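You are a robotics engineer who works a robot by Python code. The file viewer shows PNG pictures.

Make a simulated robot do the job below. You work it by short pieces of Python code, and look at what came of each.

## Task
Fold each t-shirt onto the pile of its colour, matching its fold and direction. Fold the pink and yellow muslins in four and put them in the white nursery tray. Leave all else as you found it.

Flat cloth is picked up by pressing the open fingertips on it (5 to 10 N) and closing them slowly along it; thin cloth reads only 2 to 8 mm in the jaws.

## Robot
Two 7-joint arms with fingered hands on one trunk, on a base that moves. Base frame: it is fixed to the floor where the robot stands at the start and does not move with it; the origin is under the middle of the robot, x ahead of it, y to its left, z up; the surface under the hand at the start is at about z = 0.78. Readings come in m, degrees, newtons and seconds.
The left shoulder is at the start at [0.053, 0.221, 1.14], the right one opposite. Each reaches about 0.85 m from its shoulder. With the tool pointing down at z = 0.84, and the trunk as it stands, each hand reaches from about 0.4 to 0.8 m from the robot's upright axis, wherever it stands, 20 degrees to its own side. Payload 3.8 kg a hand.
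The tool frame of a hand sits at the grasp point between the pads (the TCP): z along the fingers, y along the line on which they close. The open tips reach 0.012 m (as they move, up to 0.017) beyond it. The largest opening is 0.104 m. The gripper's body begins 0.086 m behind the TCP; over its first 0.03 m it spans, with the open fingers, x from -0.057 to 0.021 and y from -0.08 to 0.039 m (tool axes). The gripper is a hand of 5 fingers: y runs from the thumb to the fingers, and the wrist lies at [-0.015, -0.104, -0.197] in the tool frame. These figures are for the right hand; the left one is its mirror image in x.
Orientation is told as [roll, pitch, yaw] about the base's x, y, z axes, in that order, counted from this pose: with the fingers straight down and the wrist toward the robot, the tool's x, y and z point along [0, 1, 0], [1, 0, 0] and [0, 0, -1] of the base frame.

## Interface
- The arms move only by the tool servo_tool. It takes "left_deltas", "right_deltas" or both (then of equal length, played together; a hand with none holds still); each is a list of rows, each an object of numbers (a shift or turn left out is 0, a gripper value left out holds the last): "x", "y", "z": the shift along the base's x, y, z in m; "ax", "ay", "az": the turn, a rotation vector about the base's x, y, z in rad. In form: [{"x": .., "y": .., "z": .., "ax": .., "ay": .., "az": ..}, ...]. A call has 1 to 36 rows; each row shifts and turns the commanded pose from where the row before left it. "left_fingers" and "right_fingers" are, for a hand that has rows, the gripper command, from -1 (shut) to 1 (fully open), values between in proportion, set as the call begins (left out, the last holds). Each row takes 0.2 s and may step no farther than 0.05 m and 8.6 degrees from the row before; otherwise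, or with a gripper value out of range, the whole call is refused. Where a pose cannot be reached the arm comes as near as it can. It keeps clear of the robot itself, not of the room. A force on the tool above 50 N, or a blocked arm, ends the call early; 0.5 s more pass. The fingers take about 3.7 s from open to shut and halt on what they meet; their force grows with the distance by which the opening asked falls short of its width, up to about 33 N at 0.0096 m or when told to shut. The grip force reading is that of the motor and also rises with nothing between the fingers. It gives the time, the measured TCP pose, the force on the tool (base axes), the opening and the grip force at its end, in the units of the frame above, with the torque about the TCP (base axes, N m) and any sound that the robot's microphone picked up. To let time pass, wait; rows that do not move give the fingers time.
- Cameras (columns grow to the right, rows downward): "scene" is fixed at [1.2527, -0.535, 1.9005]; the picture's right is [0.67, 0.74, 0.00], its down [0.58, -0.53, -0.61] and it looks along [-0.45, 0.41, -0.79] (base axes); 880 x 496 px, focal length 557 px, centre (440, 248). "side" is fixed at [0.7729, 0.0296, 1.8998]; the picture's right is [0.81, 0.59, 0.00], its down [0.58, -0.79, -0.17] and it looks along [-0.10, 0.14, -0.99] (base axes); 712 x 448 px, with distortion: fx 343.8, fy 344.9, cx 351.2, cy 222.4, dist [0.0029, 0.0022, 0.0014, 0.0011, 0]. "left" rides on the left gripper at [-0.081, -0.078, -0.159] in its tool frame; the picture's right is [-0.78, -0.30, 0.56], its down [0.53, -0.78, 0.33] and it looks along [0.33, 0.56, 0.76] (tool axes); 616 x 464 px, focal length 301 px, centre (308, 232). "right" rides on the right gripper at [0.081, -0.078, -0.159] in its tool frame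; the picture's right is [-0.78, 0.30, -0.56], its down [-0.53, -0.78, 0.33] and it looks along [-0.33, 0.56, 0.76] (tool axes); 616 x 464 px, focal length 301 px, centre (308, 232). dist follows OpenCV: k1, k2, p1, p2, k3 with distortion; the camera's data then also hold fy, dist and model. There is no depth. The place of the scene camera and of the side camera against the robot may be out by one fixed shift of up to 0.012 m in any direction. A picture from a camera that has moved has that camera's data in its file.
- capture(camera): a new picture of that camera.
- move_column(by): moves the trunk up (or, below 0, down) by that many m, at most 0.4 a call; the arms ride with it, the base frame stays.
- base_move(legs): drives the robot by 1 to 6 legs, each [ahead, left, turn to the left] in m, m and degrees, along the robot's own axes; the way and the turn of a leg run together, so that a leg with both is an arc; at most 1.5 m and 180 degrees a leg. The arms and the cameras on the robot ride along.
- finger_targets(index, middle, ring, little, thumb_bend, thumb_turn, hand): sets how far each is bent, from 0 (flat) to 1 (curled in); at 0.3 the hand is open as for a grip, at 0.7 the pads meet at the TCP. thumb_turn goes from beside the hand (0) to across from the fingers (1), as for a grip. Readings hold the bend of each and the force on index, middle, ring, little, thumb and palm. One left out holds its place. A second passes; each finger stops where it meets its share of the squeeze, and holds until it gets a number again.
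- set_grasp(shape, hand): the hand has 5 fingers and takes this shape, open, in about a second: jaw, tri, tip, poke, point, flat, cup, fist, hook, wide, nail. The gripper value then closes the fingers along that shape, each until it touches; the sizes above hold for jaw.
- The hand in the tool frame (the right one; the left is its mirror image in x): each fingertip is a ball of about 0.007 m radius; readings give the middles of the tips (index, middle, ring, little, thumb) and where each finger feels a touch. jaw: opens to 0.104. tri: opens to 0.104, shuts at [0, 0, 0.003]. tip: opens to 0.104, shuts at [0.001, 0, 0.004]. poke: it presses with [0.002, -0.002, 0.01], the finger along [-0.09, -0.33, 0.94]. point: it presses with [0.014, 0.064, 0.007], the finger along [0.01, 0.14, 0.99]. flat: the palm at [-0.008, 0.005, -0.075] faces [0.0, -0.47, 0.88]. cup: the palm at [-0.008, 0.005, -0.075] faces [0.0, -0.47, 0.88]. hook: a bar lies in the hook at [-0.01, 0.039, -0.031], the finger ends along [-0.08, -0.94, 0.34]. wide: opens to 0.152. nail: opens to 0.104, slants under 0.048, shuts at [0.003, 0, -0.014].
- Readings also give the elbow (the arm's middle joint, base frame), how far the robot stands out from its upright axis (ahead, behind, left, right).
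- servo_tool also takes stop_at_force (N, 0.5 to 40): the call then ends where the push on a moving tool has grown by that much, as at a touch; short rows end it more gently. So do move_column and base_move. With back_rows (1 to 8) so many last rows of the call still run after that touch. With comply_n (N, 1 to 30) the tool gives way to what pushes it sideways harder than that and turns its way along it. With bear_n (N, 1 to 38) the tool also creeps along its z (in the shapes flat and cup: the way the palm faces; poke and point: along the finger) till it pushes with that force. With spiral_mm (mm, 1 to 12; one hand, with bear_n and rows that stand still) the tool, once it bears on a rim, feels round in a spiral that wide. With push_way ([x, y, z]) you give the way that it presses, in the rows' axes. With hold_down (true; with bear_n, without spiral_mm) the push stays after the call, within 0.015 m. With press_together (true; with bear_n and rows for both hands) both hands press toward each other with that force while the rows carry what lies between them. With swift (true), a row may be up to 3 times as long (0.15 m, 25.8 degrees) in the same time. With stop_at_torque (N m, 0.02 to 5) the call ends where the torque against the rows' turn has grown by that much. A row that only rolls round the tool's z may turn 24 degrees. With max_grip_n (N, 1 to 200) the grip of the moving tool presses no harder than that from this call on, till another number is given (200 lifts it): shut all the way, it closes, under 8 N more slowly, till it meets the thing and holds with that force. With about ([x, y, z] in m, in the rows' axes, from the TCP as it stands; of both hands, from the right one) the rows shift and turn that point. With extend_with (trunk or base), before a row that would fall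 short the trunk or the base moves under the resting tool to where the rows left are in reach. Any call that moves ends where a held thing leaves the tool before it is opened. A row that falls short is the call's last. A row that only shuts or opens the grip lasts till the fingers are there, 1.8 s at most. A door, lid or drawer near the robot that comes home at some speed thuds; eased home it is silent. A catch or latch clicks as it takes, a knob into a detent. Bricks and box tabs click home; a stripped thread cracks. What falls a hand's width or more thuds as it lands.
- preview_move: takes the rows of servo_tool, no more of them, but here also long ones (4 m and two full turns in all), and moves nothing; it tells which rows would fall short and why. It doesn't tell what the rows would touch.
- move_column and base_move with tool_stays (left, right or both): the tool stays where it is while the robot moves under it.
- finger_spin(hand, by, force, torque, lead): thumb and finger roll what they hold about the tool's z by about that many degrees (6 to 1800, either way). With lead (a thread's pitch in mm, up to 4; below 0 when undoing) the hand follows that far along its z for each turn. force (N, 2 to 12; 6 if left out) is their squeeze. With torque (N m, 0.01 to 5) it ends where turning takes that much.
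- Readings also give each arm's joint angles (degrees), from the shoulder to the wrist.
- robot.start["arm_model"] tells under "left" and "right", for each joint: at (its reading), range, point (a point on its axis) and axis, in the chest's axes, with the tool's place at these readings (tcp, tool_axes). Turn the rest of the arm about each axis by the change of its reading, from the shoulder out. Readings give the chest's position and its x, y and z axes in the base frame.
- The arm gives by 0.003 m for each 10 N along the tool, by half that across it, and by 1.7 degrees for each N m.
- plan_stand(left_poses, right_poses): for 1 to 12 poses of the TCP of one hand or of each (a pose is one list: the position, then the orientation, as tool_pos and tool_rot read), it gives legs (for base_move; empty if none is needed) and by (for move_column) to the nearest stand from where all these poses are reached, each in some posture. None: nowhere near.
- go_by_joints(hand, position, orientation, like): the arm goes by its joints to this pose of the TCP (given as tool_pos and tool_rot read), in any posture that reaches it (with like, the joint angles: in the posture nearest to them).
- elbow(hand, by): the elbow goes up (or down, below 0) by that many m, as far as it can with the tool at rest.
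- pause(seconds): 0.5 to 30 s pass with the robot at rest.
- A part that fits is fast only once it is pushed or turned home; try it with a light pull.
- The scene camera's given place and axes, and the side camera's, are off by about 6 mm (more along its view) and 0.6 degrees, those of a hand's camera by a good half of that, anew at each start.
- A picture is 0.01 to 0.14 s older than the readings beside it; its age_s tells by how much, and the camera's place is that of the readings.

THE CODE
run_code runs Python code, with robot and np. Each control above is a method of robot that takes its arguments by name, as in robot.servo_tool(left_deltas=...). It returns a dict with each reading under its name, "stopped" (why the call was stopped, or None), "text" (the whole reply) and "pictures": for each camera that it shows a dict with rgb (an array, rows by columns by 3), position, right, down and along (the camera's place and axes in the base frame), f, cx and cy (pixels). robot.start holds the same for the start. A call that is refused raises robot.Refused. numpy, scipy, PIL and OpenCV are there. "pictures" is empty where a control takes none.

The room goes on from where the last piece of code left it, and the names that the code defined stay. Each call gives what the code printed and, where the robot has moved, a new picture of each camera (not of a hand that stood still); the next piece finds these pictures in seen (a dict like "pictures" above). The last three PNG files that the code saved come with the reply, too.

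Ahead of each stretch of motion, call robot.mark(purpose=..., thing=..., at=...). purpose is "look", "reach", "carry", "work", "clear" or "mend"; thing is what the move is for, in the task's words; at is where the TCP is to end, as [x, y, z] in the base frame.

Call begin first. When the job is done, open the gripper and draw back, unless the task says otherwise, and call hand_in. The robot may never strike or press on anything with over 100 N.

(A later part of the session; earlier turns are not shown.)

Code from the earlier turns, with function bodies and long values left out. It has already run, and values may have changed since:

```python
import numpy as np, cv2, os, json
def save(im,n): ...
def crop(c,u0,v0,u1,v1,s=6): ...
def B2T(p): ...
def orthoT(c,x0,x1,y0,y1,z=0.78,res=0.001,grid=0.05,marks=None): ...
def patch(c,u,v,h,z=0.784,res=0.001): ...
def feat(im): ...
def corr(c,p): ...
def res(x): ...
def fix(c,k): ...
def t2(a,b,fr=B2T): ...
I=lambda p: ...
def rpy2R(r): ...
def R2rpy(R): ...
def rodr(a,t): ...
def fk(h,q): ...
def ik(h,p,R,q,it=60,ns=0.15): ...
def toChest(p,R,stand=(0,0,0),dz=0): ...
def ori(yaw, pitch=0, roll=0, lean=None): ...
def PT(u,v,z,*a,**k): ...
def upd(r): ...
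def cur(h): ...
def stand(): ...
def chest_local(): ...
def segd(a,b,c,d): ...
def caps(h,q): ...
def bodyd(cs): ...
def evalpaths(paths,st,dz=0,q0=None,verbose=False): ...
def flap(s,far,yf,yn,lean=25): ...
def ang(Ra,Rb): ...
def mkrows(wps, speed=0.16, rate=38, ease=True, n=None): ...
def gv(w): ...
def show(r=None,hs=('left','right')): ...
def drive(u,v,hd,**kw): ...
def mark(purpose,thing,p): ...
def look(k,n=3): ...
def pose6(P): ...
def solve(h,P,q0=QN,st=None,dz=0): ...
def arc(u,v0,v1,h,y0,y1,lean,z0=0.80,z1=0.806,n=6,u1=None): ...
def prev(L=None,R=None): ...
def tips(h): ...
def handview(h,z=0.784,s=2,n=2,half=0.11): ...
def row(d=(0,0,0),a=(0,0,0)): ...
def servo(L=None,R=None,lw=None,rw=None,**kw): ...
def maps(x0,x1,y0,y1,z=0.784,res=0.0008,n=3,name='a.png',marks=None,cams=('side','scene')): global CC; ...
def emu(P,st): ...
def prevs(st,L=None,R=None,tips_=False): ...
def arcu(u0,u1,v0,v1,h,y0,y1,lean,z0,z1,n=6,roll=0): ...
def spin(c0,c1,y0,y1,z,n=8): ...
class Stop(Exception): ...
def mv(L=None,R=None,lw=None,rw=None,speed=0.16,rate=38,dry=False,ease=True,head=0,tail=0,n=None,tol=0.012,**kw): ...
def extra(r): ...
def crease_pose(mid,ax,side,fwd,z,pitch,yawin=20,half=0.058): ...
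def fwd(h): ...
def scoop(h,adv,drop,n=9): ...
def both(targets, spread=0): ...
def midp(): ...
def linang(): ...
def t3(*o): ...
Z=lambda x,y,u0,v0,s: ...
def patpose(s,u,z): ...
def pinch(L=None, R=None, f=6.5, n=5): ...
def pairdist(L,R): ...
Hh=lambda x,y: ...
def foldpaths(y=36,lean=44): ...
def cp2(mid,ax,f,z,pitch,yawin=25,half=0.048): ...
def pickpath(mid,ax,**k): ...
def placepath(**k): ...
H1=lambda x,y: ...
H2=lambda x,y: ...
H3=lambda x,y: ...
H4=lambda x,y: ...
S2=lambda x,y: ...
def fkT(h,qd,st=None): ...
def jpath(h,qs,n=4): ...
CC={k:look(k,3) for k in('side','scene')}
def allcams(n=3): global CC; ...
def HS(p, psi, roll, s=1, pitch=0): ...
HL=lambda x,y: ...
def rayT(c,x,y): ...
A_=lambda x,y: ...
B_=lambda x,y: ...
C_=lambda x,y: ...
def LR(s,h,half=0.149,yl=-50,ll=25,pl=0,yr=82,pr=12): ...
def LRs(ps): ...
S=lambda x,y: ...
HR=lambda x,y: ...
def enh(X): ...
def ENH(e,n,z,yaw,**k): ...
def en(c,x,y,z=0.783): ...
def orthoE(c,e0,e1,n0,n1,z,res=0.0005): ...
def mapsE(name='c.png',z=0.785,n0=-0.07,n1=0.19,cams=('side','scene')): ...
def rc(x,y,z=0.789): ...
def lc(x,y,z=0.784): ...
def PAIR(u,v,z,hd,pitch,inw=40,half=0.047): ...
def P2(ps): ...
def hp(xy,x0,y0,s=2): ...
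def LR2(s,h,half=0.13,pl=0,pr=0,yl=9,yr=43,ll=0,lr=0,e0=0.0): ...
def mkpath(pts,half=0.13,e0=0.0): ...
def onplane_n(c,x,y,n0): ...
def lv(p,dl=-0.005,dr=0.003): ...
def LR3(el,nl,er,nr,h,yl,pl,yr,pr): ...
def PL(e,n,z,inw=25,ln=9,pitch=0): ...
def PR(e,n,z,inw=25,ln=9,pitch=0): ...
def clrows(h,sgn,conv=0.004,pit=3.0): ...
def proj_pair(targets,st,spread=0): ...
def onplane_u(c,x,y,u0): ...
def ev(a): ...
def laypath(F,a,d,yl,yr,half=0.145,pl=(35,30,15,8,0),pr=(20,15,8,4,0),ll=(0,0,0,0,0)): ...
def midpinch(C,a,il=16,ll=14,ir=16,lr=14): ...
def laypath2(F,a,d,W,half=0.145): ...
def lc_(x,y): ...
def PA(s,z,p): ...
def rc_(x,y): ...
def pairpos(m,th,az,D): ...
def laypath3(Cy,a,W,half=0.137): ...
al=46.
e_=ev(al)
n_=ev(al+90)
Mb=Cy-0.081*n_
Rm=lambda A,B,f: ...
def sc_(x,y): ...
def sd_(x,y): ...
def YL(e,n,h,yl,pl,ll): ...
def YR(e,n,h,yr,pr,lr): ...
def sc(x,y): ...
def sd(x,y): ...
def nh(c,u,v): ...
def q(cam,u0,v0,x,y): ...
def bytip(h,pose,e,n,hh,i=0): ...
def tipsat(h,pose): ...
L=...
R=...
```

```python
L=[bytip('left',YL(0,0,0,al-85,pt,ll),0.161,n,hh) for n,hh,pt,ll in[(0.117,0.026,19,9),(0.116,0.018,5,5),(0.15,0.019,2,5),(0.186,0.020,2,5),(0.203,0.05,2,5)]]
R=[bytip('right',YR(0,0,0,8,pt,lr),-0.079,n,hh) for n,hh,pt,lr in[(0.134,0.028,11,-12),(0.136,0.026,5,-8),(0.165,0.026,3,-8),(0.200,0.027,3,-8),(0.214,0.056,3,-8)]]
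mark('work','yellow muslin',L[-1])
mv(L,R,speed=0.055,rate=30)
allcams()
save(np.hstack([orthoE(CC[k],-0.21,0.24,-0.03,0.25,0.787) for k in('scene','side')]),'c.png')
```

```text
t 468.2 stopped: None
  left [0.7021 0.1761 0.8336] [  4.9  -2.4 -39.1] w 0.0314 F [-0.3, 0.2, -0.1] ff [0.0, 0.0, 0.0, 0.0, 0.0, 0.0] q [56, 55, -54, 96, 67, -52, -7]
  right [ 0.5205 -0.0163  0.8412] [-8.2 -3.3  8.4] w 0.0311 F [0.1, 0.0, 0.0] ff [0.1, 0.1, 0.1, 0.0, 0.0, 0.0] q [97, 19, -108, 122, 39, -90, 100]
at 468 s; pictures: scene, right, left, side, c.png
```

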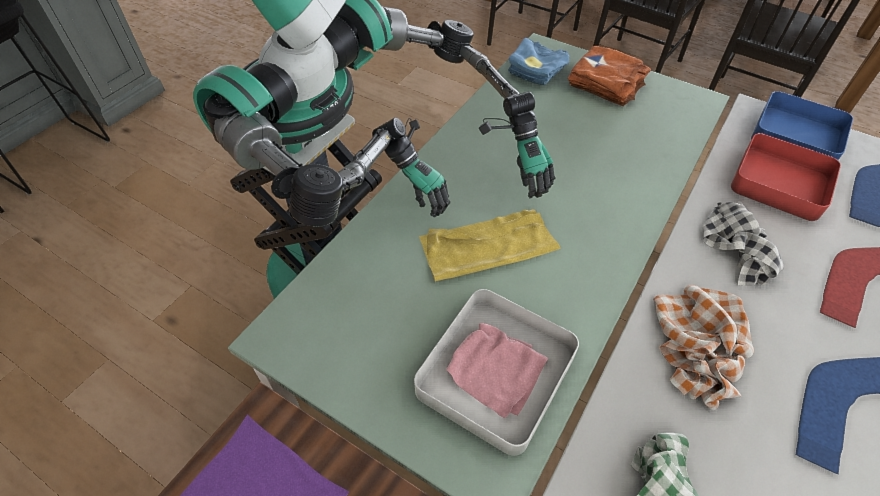

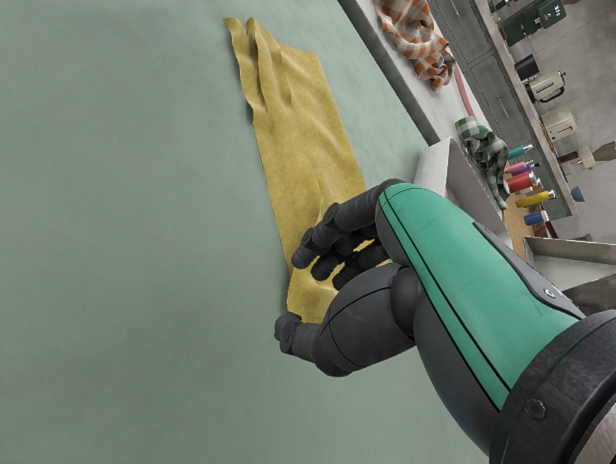

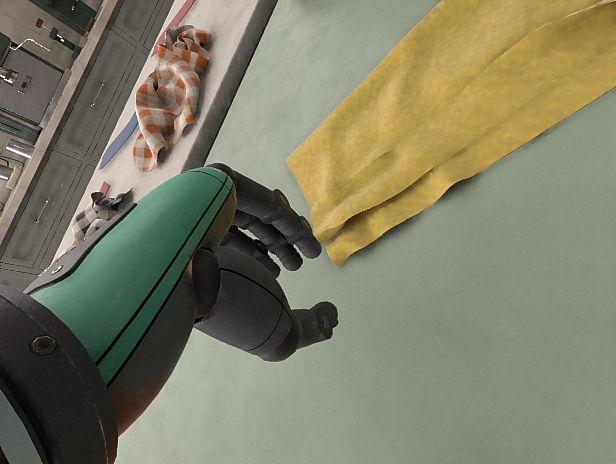

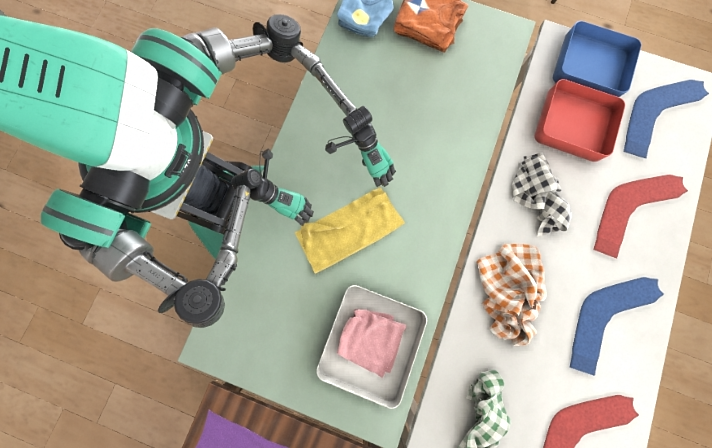

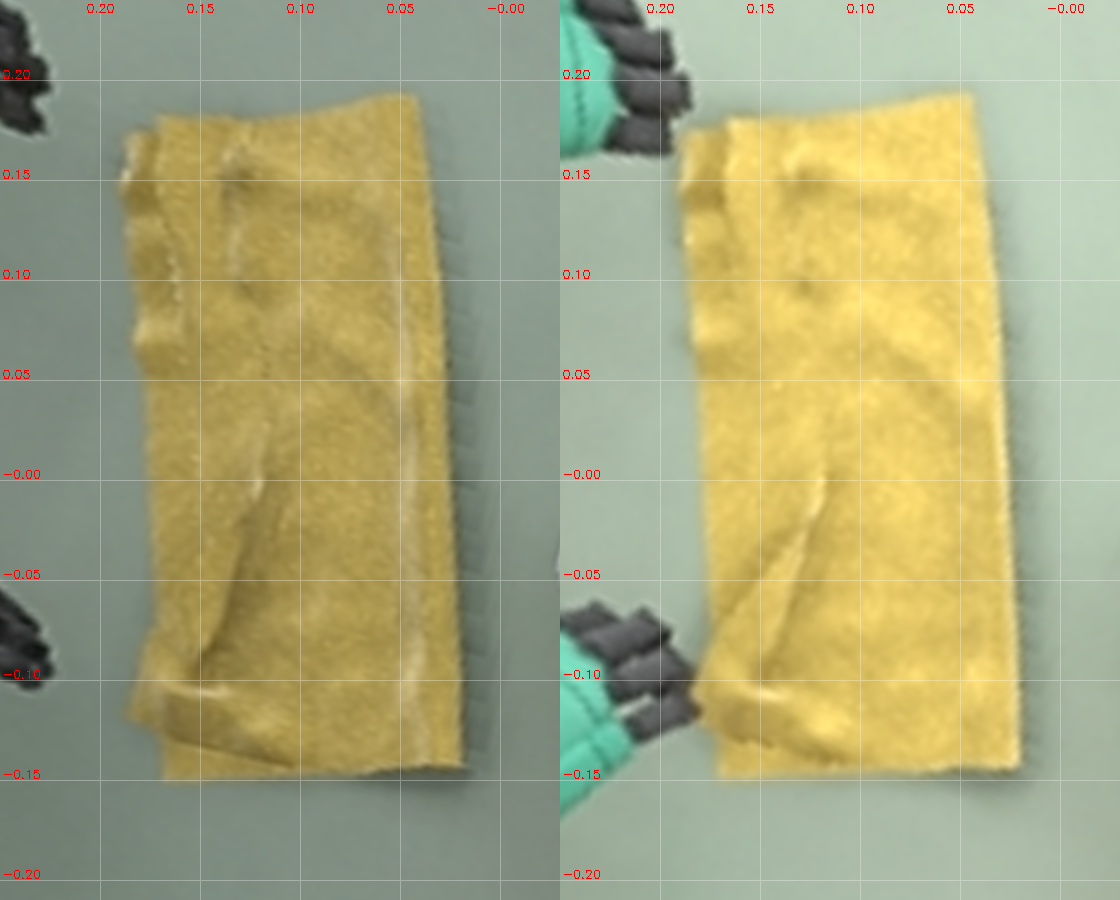

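```python
save(crop(CC['left'],270,0,616,280,4),'a.png')
save(crop(CC['right'],200,0,400,330,3.5),'b.png')
save(np.hstack([orthoE(CC[k],-0.17,0.21,0.0,0.22,0.790,0.0004) for k in('left','right','scene')]),'c.png')
```

```text
at 468 s; pictures: a.png, b.png, c.png
```

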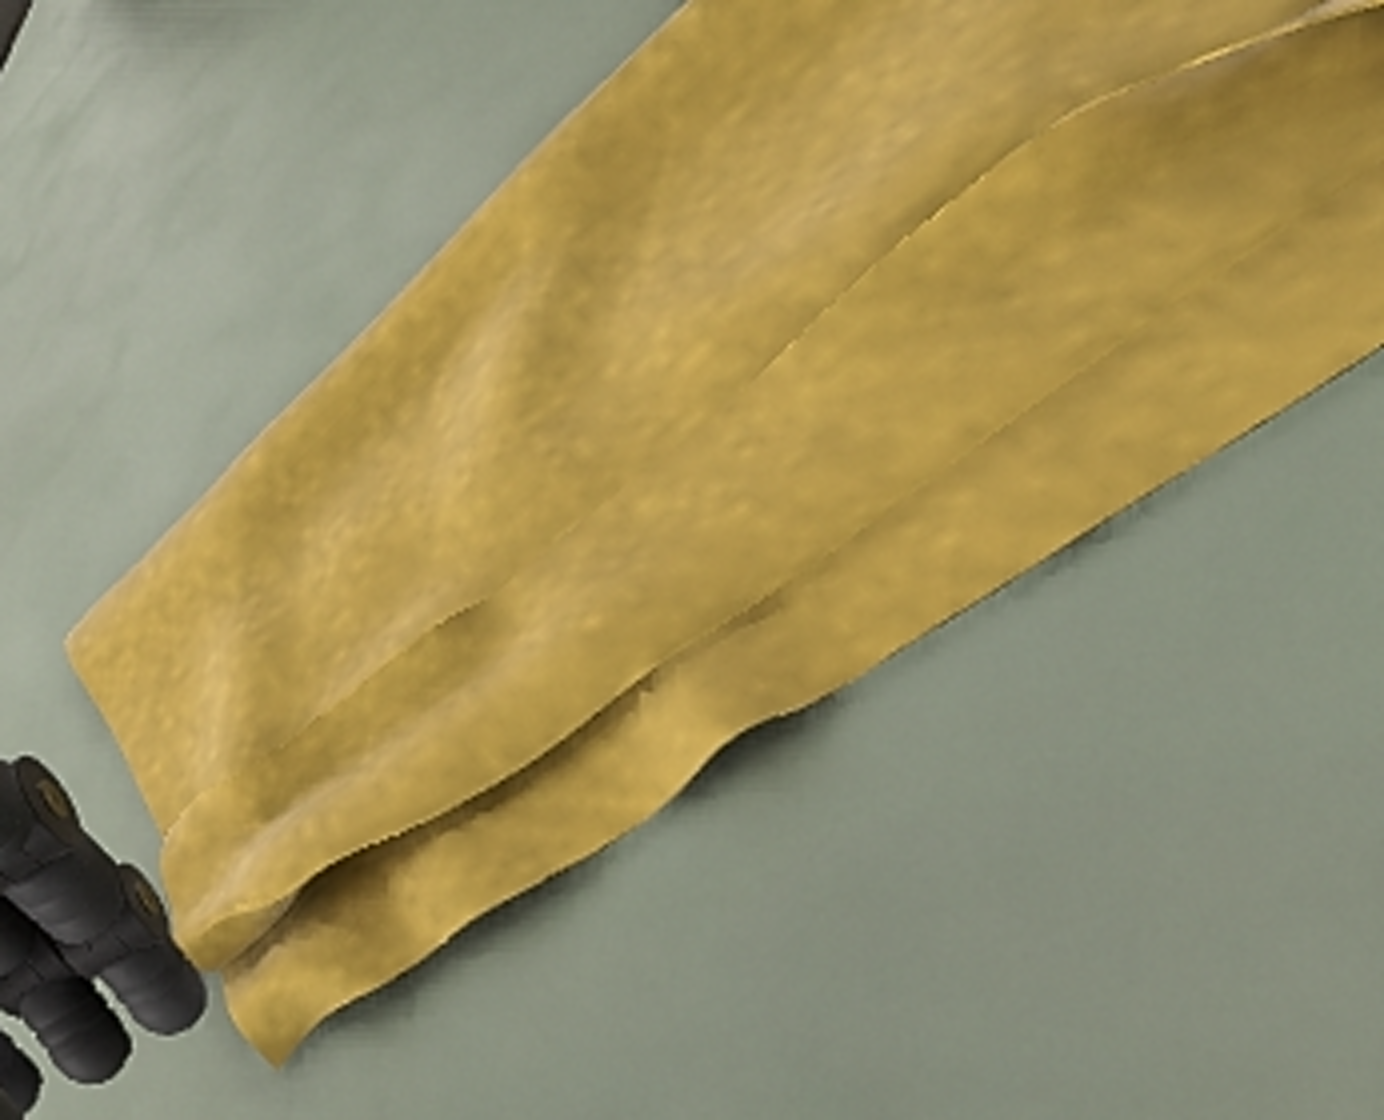

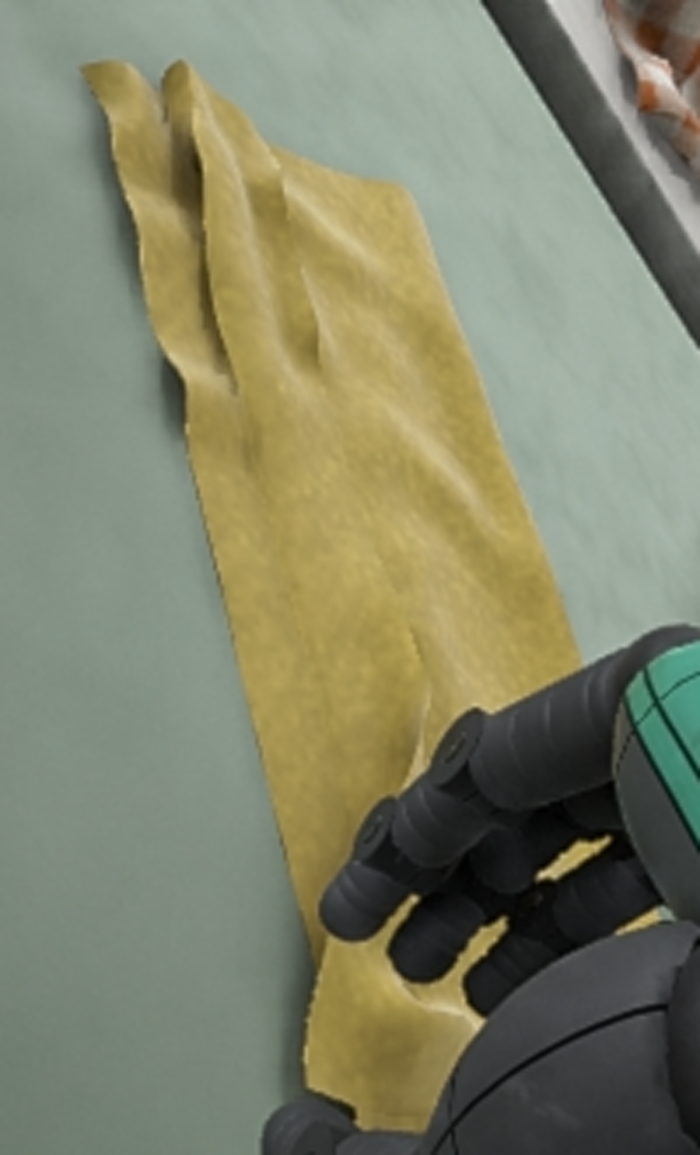

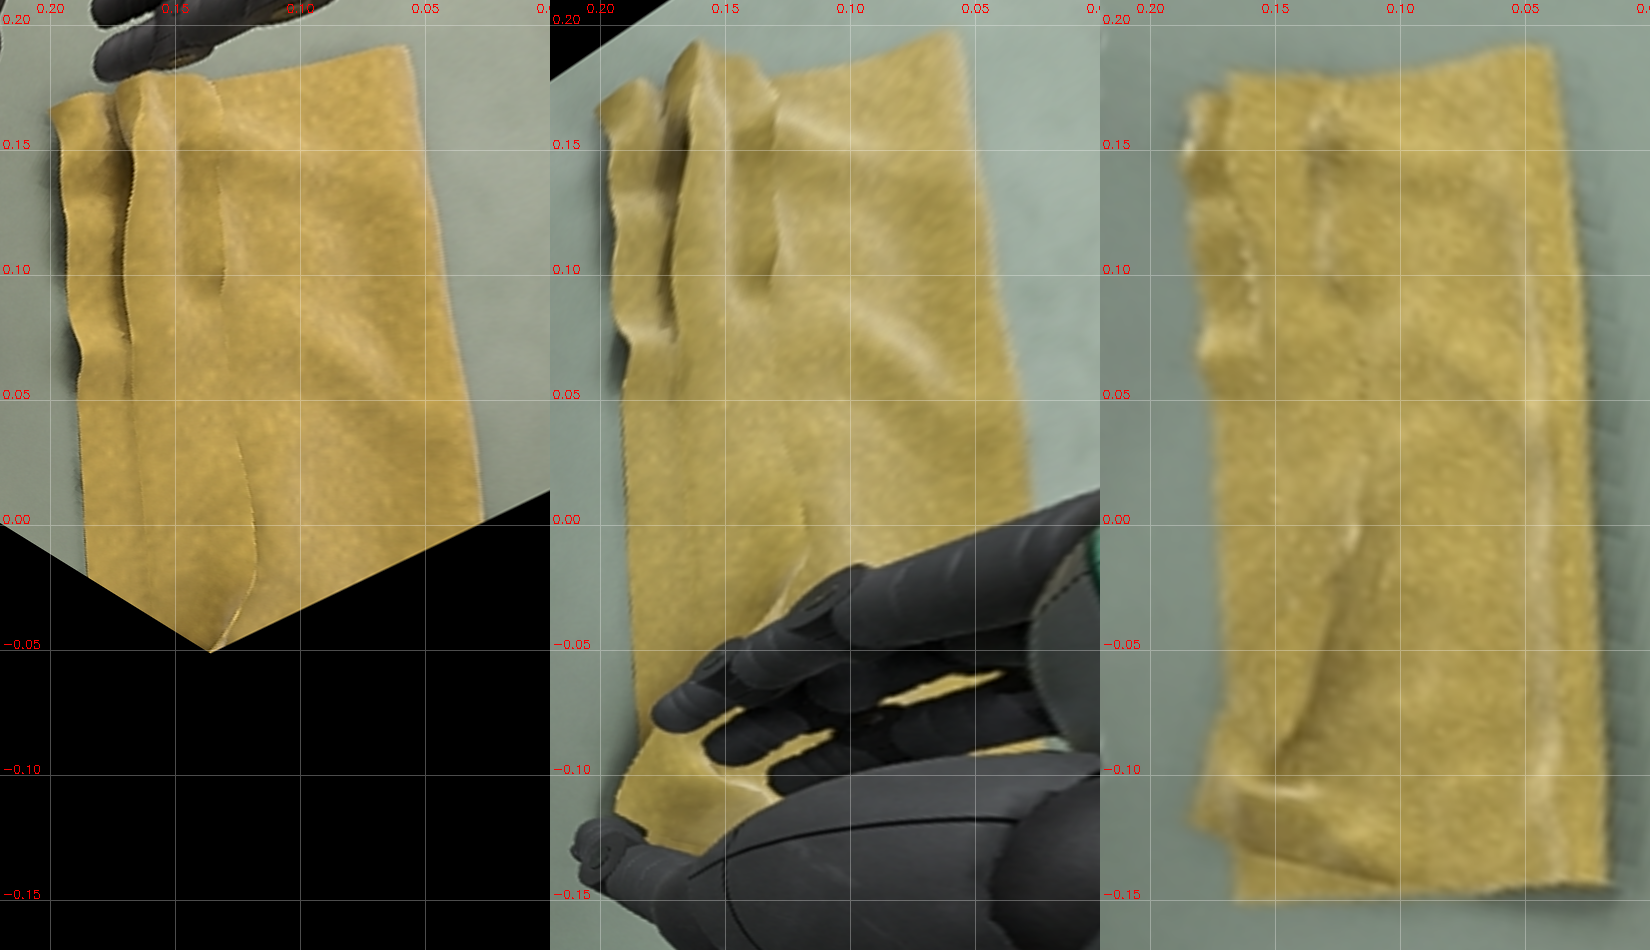

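```python
def thumbpose(e,n,hh,yaw,pitch,ln,w):
    R=ori(yaw,pitch=pitch,lean=(n_[0],n_[1],ln));o=np.array([0,-(w/2+0.0078),0.003]);X=Mb+e*e_+n*n_+[0,0,hh];return (X-R@o,R)
print('thumb offset now',cur('right')[1].T@(tips('right')[4]-cur('right')[0]))
for yaw,pt,ln in[(52,18,8),(46,18,8),(40,18,8)]:
    R=[thumbpose(-0.135,0.155,0.06,yaw,pt,ln,0.08),thumbpose(-0.135,0.155,0.022,yaw,pt,ln,0.08),thumbpose(0.0,0.155,0.026,yaw,pt,ln+8,0.08),thumbpose(0.20,0.168,0.028,yaw,pt,ln+12,0.08)]
    L=[PL(0.12,0.36,0.90,40,10)]*4
    print(yaw,mv(L,R,dry=True))
a=crop(CC['scene'],412,220,472,260,14);b=crop(CC['side'],290,215,335,250,16)
save(np.hstack([a,b]),'a.png')
```

```text
thumb offset now [ 0.0002 -0.0233  0.0021]
rows 20 right hand would fall short: row 19, 20 (row 19: joint 2 at its end (1 is at the shoulder); short by 0.003 m and 0.0 degrees; the last pose is in reach with the trunk moved by -0.15 m; with extend_with the robot looks for a place from which the rows are in reach)
52 False
rows 19 right hand would fall short: row 19 (row 19: joint 2 at its end (1 is at the shoulder); short by 0.013 m and 0.0 degrees; the last pose is in reach with the trunk moved by -0.15 m; with extend_with the robot looks for a place from which the rows are in reach)
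46 False
rows 19 right hand would fall short: row 19 (row 19: joint 2 at its end (1 is at the shoulder); short by 0.013 m and 0.0 degrees; the last pose is in reach with the trunk moved by -0.15 m; with extend_with the robot looks for a place from which the rows are in reach)
40 False
at 468 s; pictures: scene, side, a.png
```

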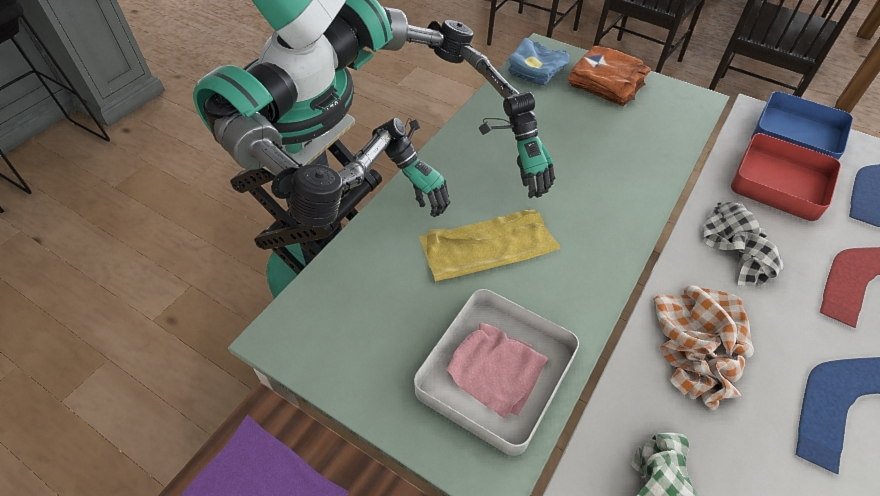

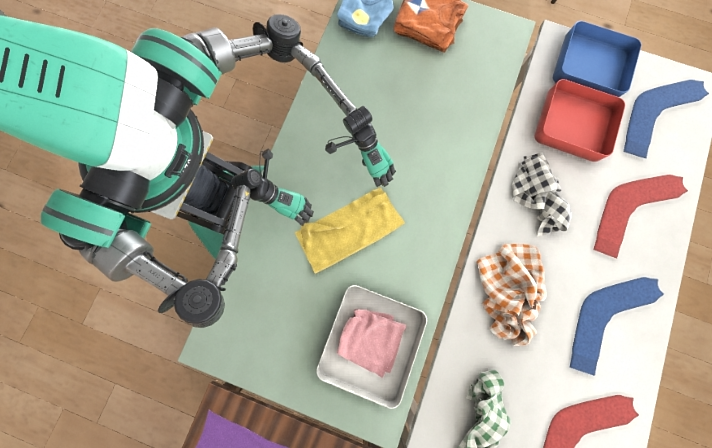

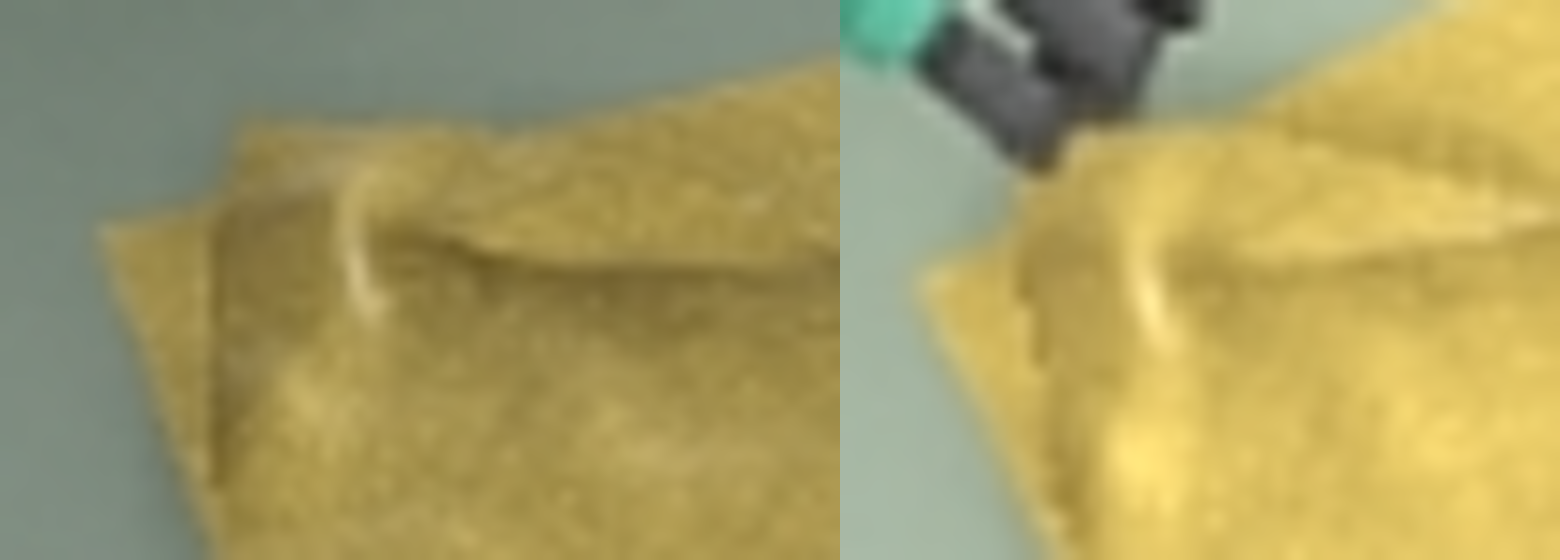

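```python
Mb_old,e_old,n_old=Mb.copy(),e_.copy(),n_.copy()
Mb=Mb_old+0.024*e_old+0.028*n_old;al=49.6;e_=ev(al);n_=ev(al+90)
save(np.hstack([orthoE(CC[k],-0.2,0.2,-0.03,0.20,0.787) for k in('scene','side','left')]),'c.png')
def thumbL(e,n,hh,inw,pitch,ln,w):
    R=ori(al-inw,pitch=pitch,lean=(n_[0],n_[1],ln));o=np.array([0,-(w/2+0.0078),0.0021]);X=Mb+e*e_+n*n_+[0,0,hh];return (X-R@o,R)
for inw,pt,ln in[(16,18,14),(25,18,14),(35,18,14)]:
    L=[PL(0.05,0.165,0.865,55,10,8),thumbL(-0.10,0.115,0.04,inw,pt,ln,0.061),thumbL(-0.10,0.115,0.015,inw,pt,ln,0.061),thumbL(0.0,0.125,0.02,inw,pt,ln,0.061),thumbL(0.19,0.13,0.02,inw,pt,ln,0.061)]
    R=[PR(-0.06,0.07,0.865,-10,5)]+[PR(0.004,0.027,0.83,16,14)]*4
    print(inw,mv(L,R,dry=True))
```

```text
rows 22 every row is in reach
16 True
rows 21 every row is in reach
25 True
rows 21 every row is in reach
35 True
at 468 s; pictures: scene, side, c.png
```

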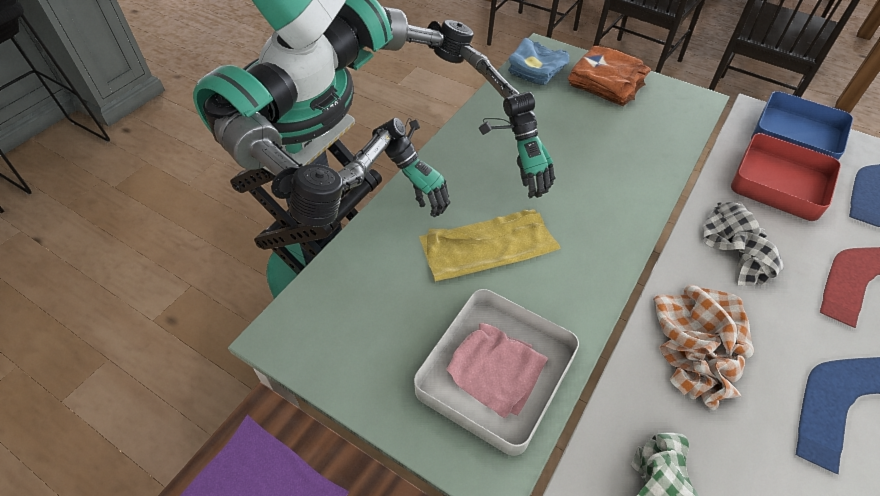

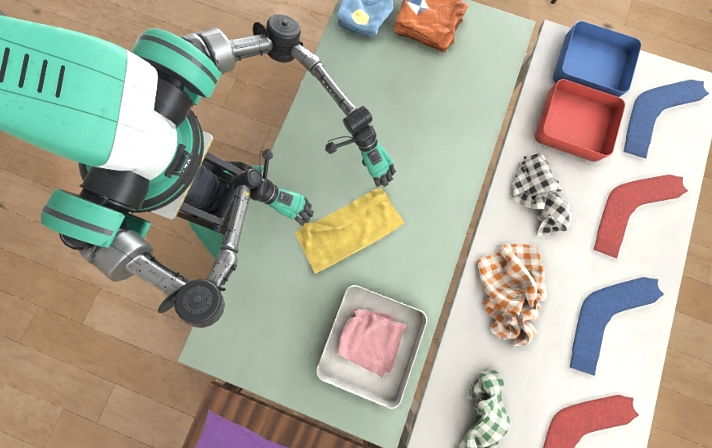

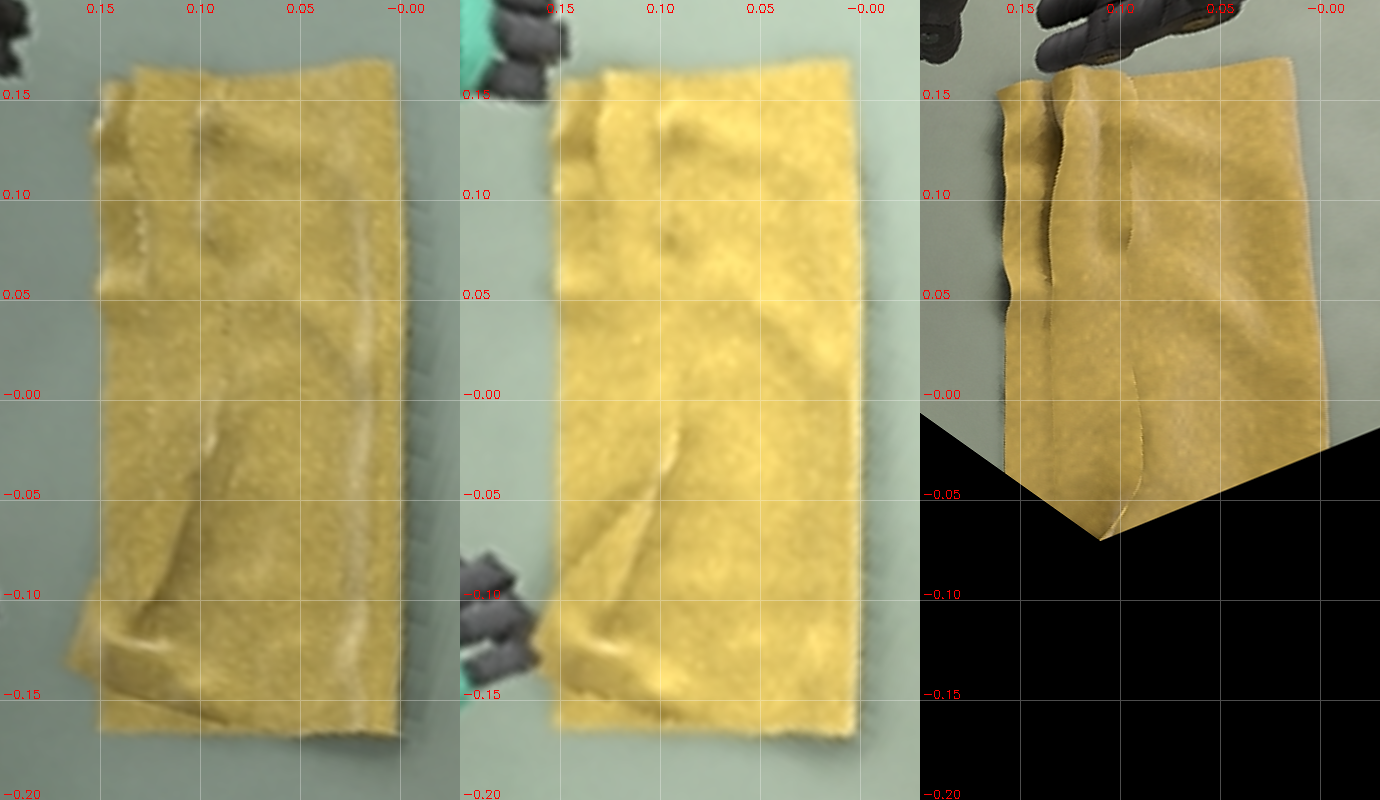

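```python
L=[PL(0.06,0.17,0.865,58,10,8),thumbL(-0.085,0.115,0.04,20,18,18,0.061)]
R=[PR(-0.04,0.05,0.868,-5,8),PR(0.004,0.027,0.83,16,14)]
wps={'left':[cur('left')]+L,'right':[cur('right')]+R};_,ps=mkrows(wps,0.14)
for a,b in zip(ps['left'],ps['right']):
    cl=a[0]+a[1]@[-0.081,-0.078,-0.159];cr=b[0]+b[1]@[0.081,-0.078,-0.159]
    print(enh(cl),enh(cr),np.linalg.norm(cl-cr).round(3),np.linalg.norm(a[0]-b[0]).round(3))
```

```text
[0.056 0.27  0.201] [-0.109  0.336  0.201] 0.178 0.265
[0.047 0.27  0.205] [-0.11   0.315  0.209] 0.164 0.251
[0.03  0.268 0.211] [-0.111  0.274  0.223] 0.141 0.228
[0.011 0.265 0.216] [-0.111  0.235  0.234] 0.127 0.208
[-0.008  0.259  0.219] [-0.111  0.197  0.243] 0.122 0.192
[-0.028  0.252  0.221] [-0.111  0.163  0.25 ] 0.125 0.178
[-0.048  0.243  0.222] [-0.111  0.132  0.255] 0.131 0.165
[-0.069  0.231  0.22 ] [-0.11   0.109  0.257] 0.134 0.152
[-0.093  0.213  0.217] [-0.108  0.092  0.254] 0.128 0.138
[-0.118  0.193  0.212] [-0.104  0.076  0.249] 0.123 0.125
[-0.143  0.171  0.206] [-0.101  0.062  0.241] 0.121 0.113
[-0.167  0.146  0.199] [-0.097  0.051  0.231] 0.122 0.103
[-0.186  0.125  0.192] [-0.095  0.045  0.222] 0.125 0.099
[-0.195  0.115  0.188] [-0.093  0.043  0.217] 0.127 0.098
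at 468 s; pictures: none, as the robot has not moved
```

```python
mark('reach','yellow muslin',R[-1])
mv(L,R,lw=0.061,rw=0.061,speed=0.14)
allcams()
cl,a=handview('left',z=0.789);cr,b=handview('right',z=0.789)
save(a,'a.png');save(b,'b.png')
for h in('left','right'): print(h,[enh(t).tolist() for t in tips(h)])
```

```text
t 471.5 stopped: None
  left [ 0.631  -0.0309  0.8383] [-18.5 -23.4  36.4] w 0.0588 F [-0.5, 0.3, 0.0] ff [0.0, 0.1, 0.0, 0.0, 0.0, 0.1] q [37, 15, -63, 109, -31, -97, 93]
  right [ 0.7283 -0.0406  0.8295] [13.6 -3.5 65. ] w 0.0596 F [0.2, 0.1, 0.2] ff [0.0, 0.0, 0.0, 0.0, 0.1, 0.1] q [84, 19, -87, 53, 117, -54, -41]
left [[-0.02, 0.092, 0.07], [-0.014, 0.109, 0.065], [-0.008, 0.126, 0.064], [-0.004, 0.143, 0.071], [-0.085, 0.115, 0.039]]
right [[0.038, 0.044, 0.048], [0.043, 0.028, 0.044], [0.048, 0.012, 0.044], [0.055, -0.004, 0.053], [-0.032, 0.019, 0.043]]
at 471 s; pictures: scene, right, left, side, a.png, b.png
```

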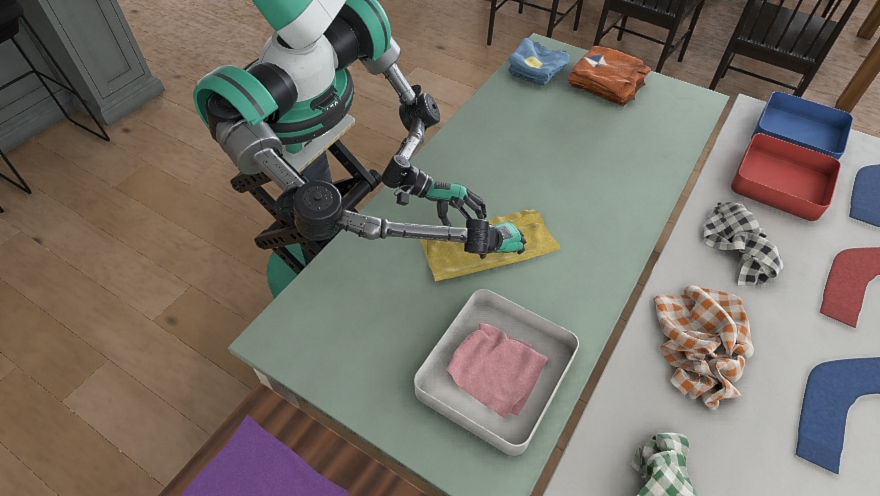

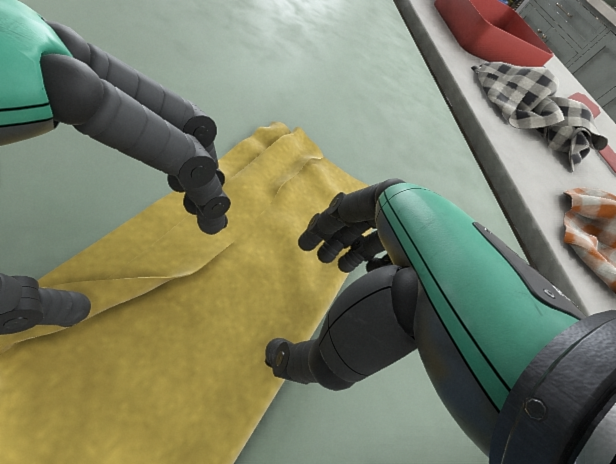

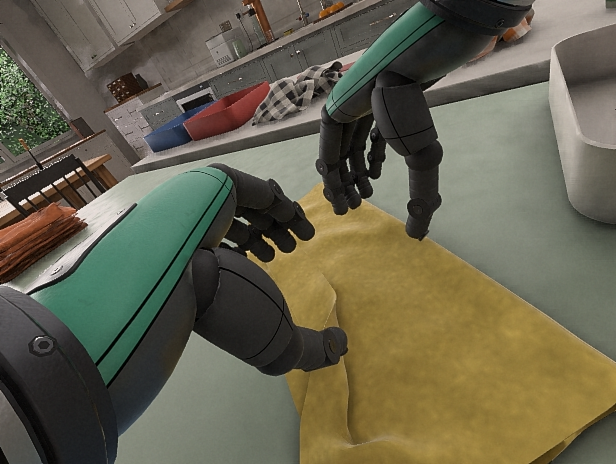

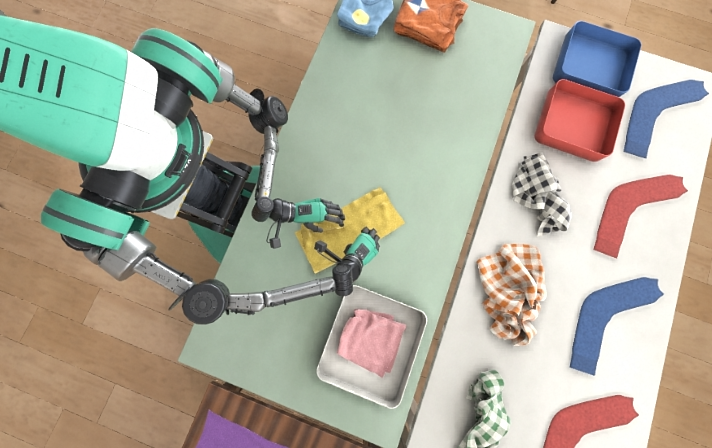

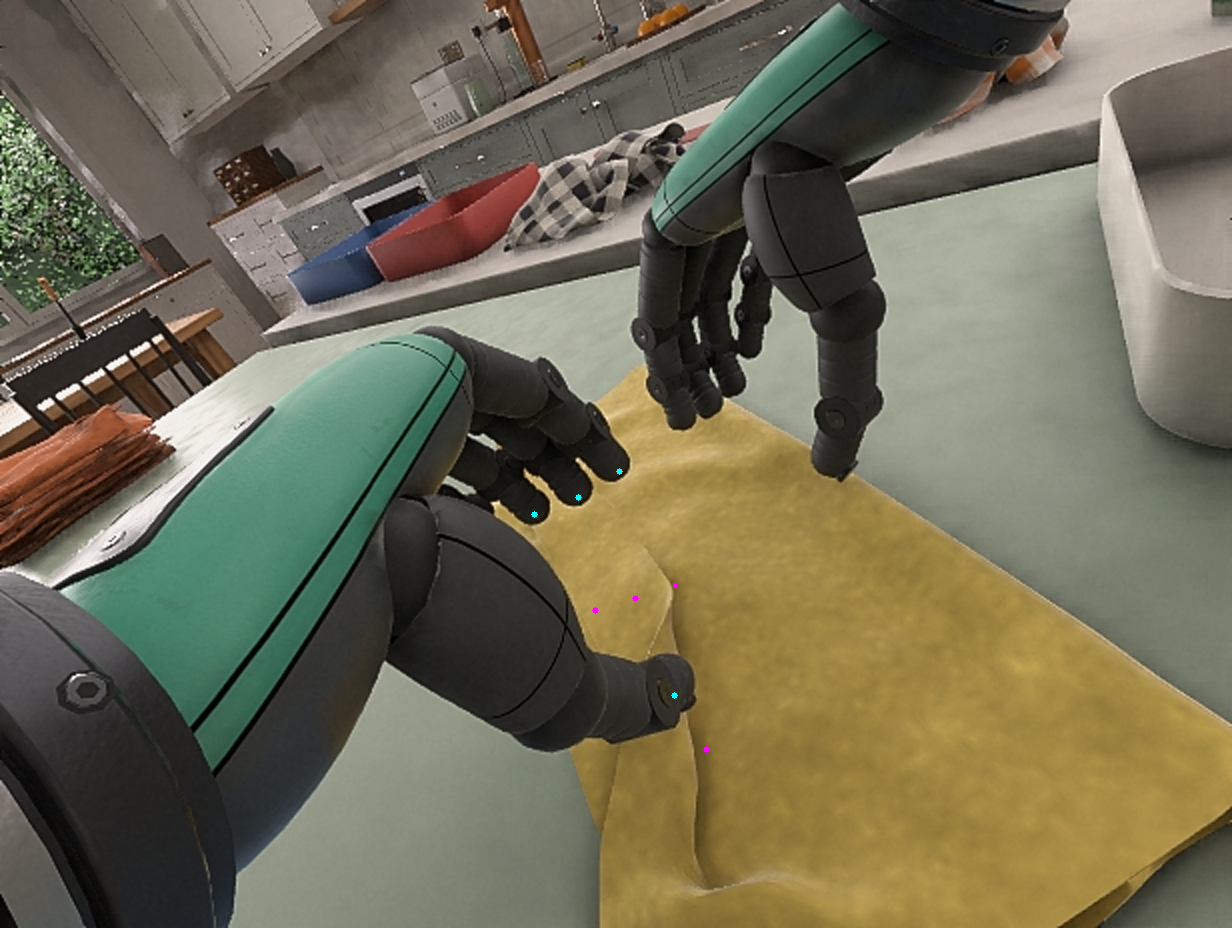

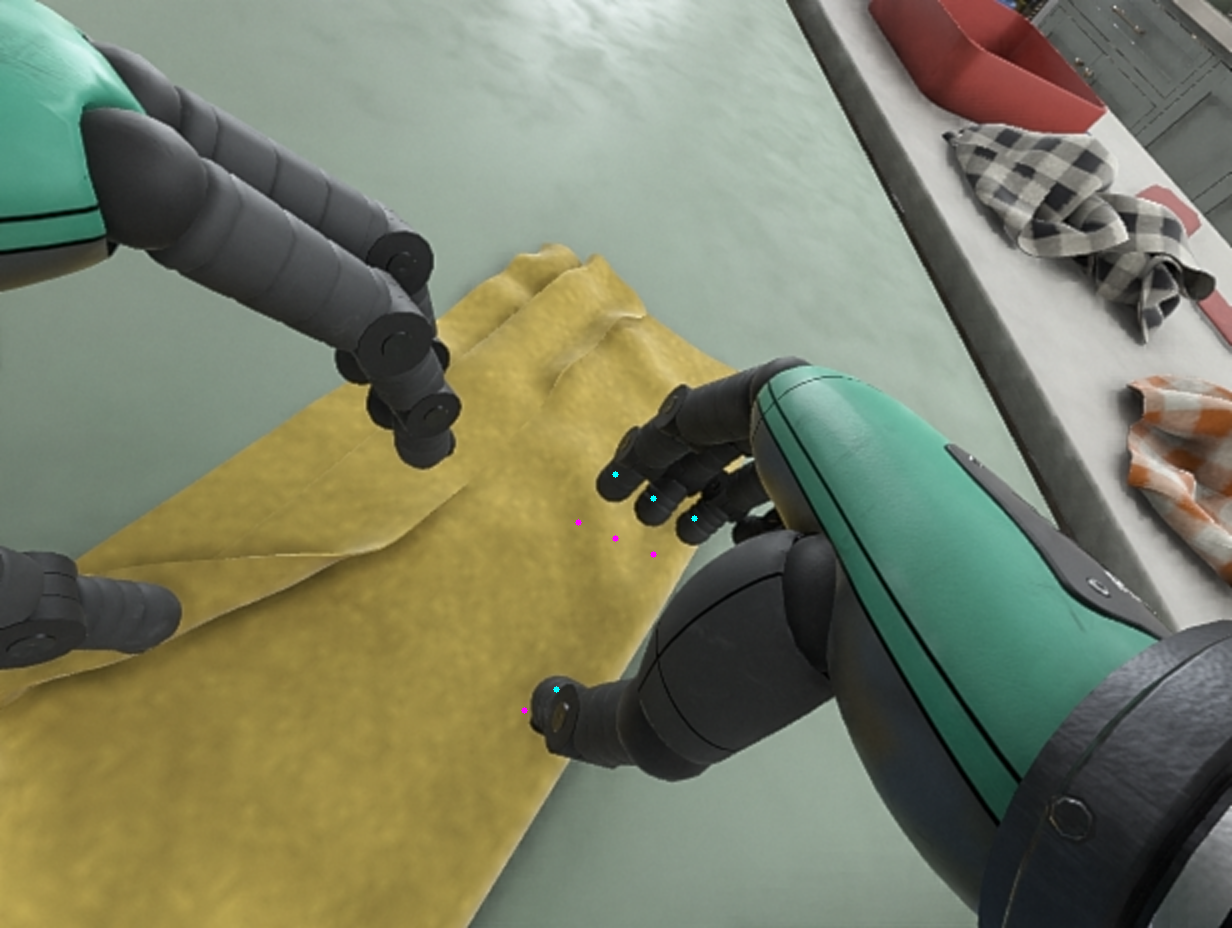

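```python
save(np.hstack([crop(cl,290,250,380,360,9),crop(cr,130,210,250,320,9)]),'a.png')
save(np.hstack([orthoE(c,-0.15,0.19,-0.03,0.18,0.788,0.0004) for c in(cl,cr)]),'c.png')
for a,b in [((335,298),(189,274.5)),((352,444),(10,346))]:
    X=t3((cl,*a),(cr,*b));print(enh(X))
```

```text
[ 0.663 -0.014  0.781] [[2.0, 0.1], [-0.6, -2.3]]
[-0.018  0.095  0.   ]
[ 0.573 -0.056  0.768] [[0.3, 0.1], [-0.0, -0.4]]
[-0.108  0.136 -0.013]
at 471 s; pictures: a.png, c.png
```

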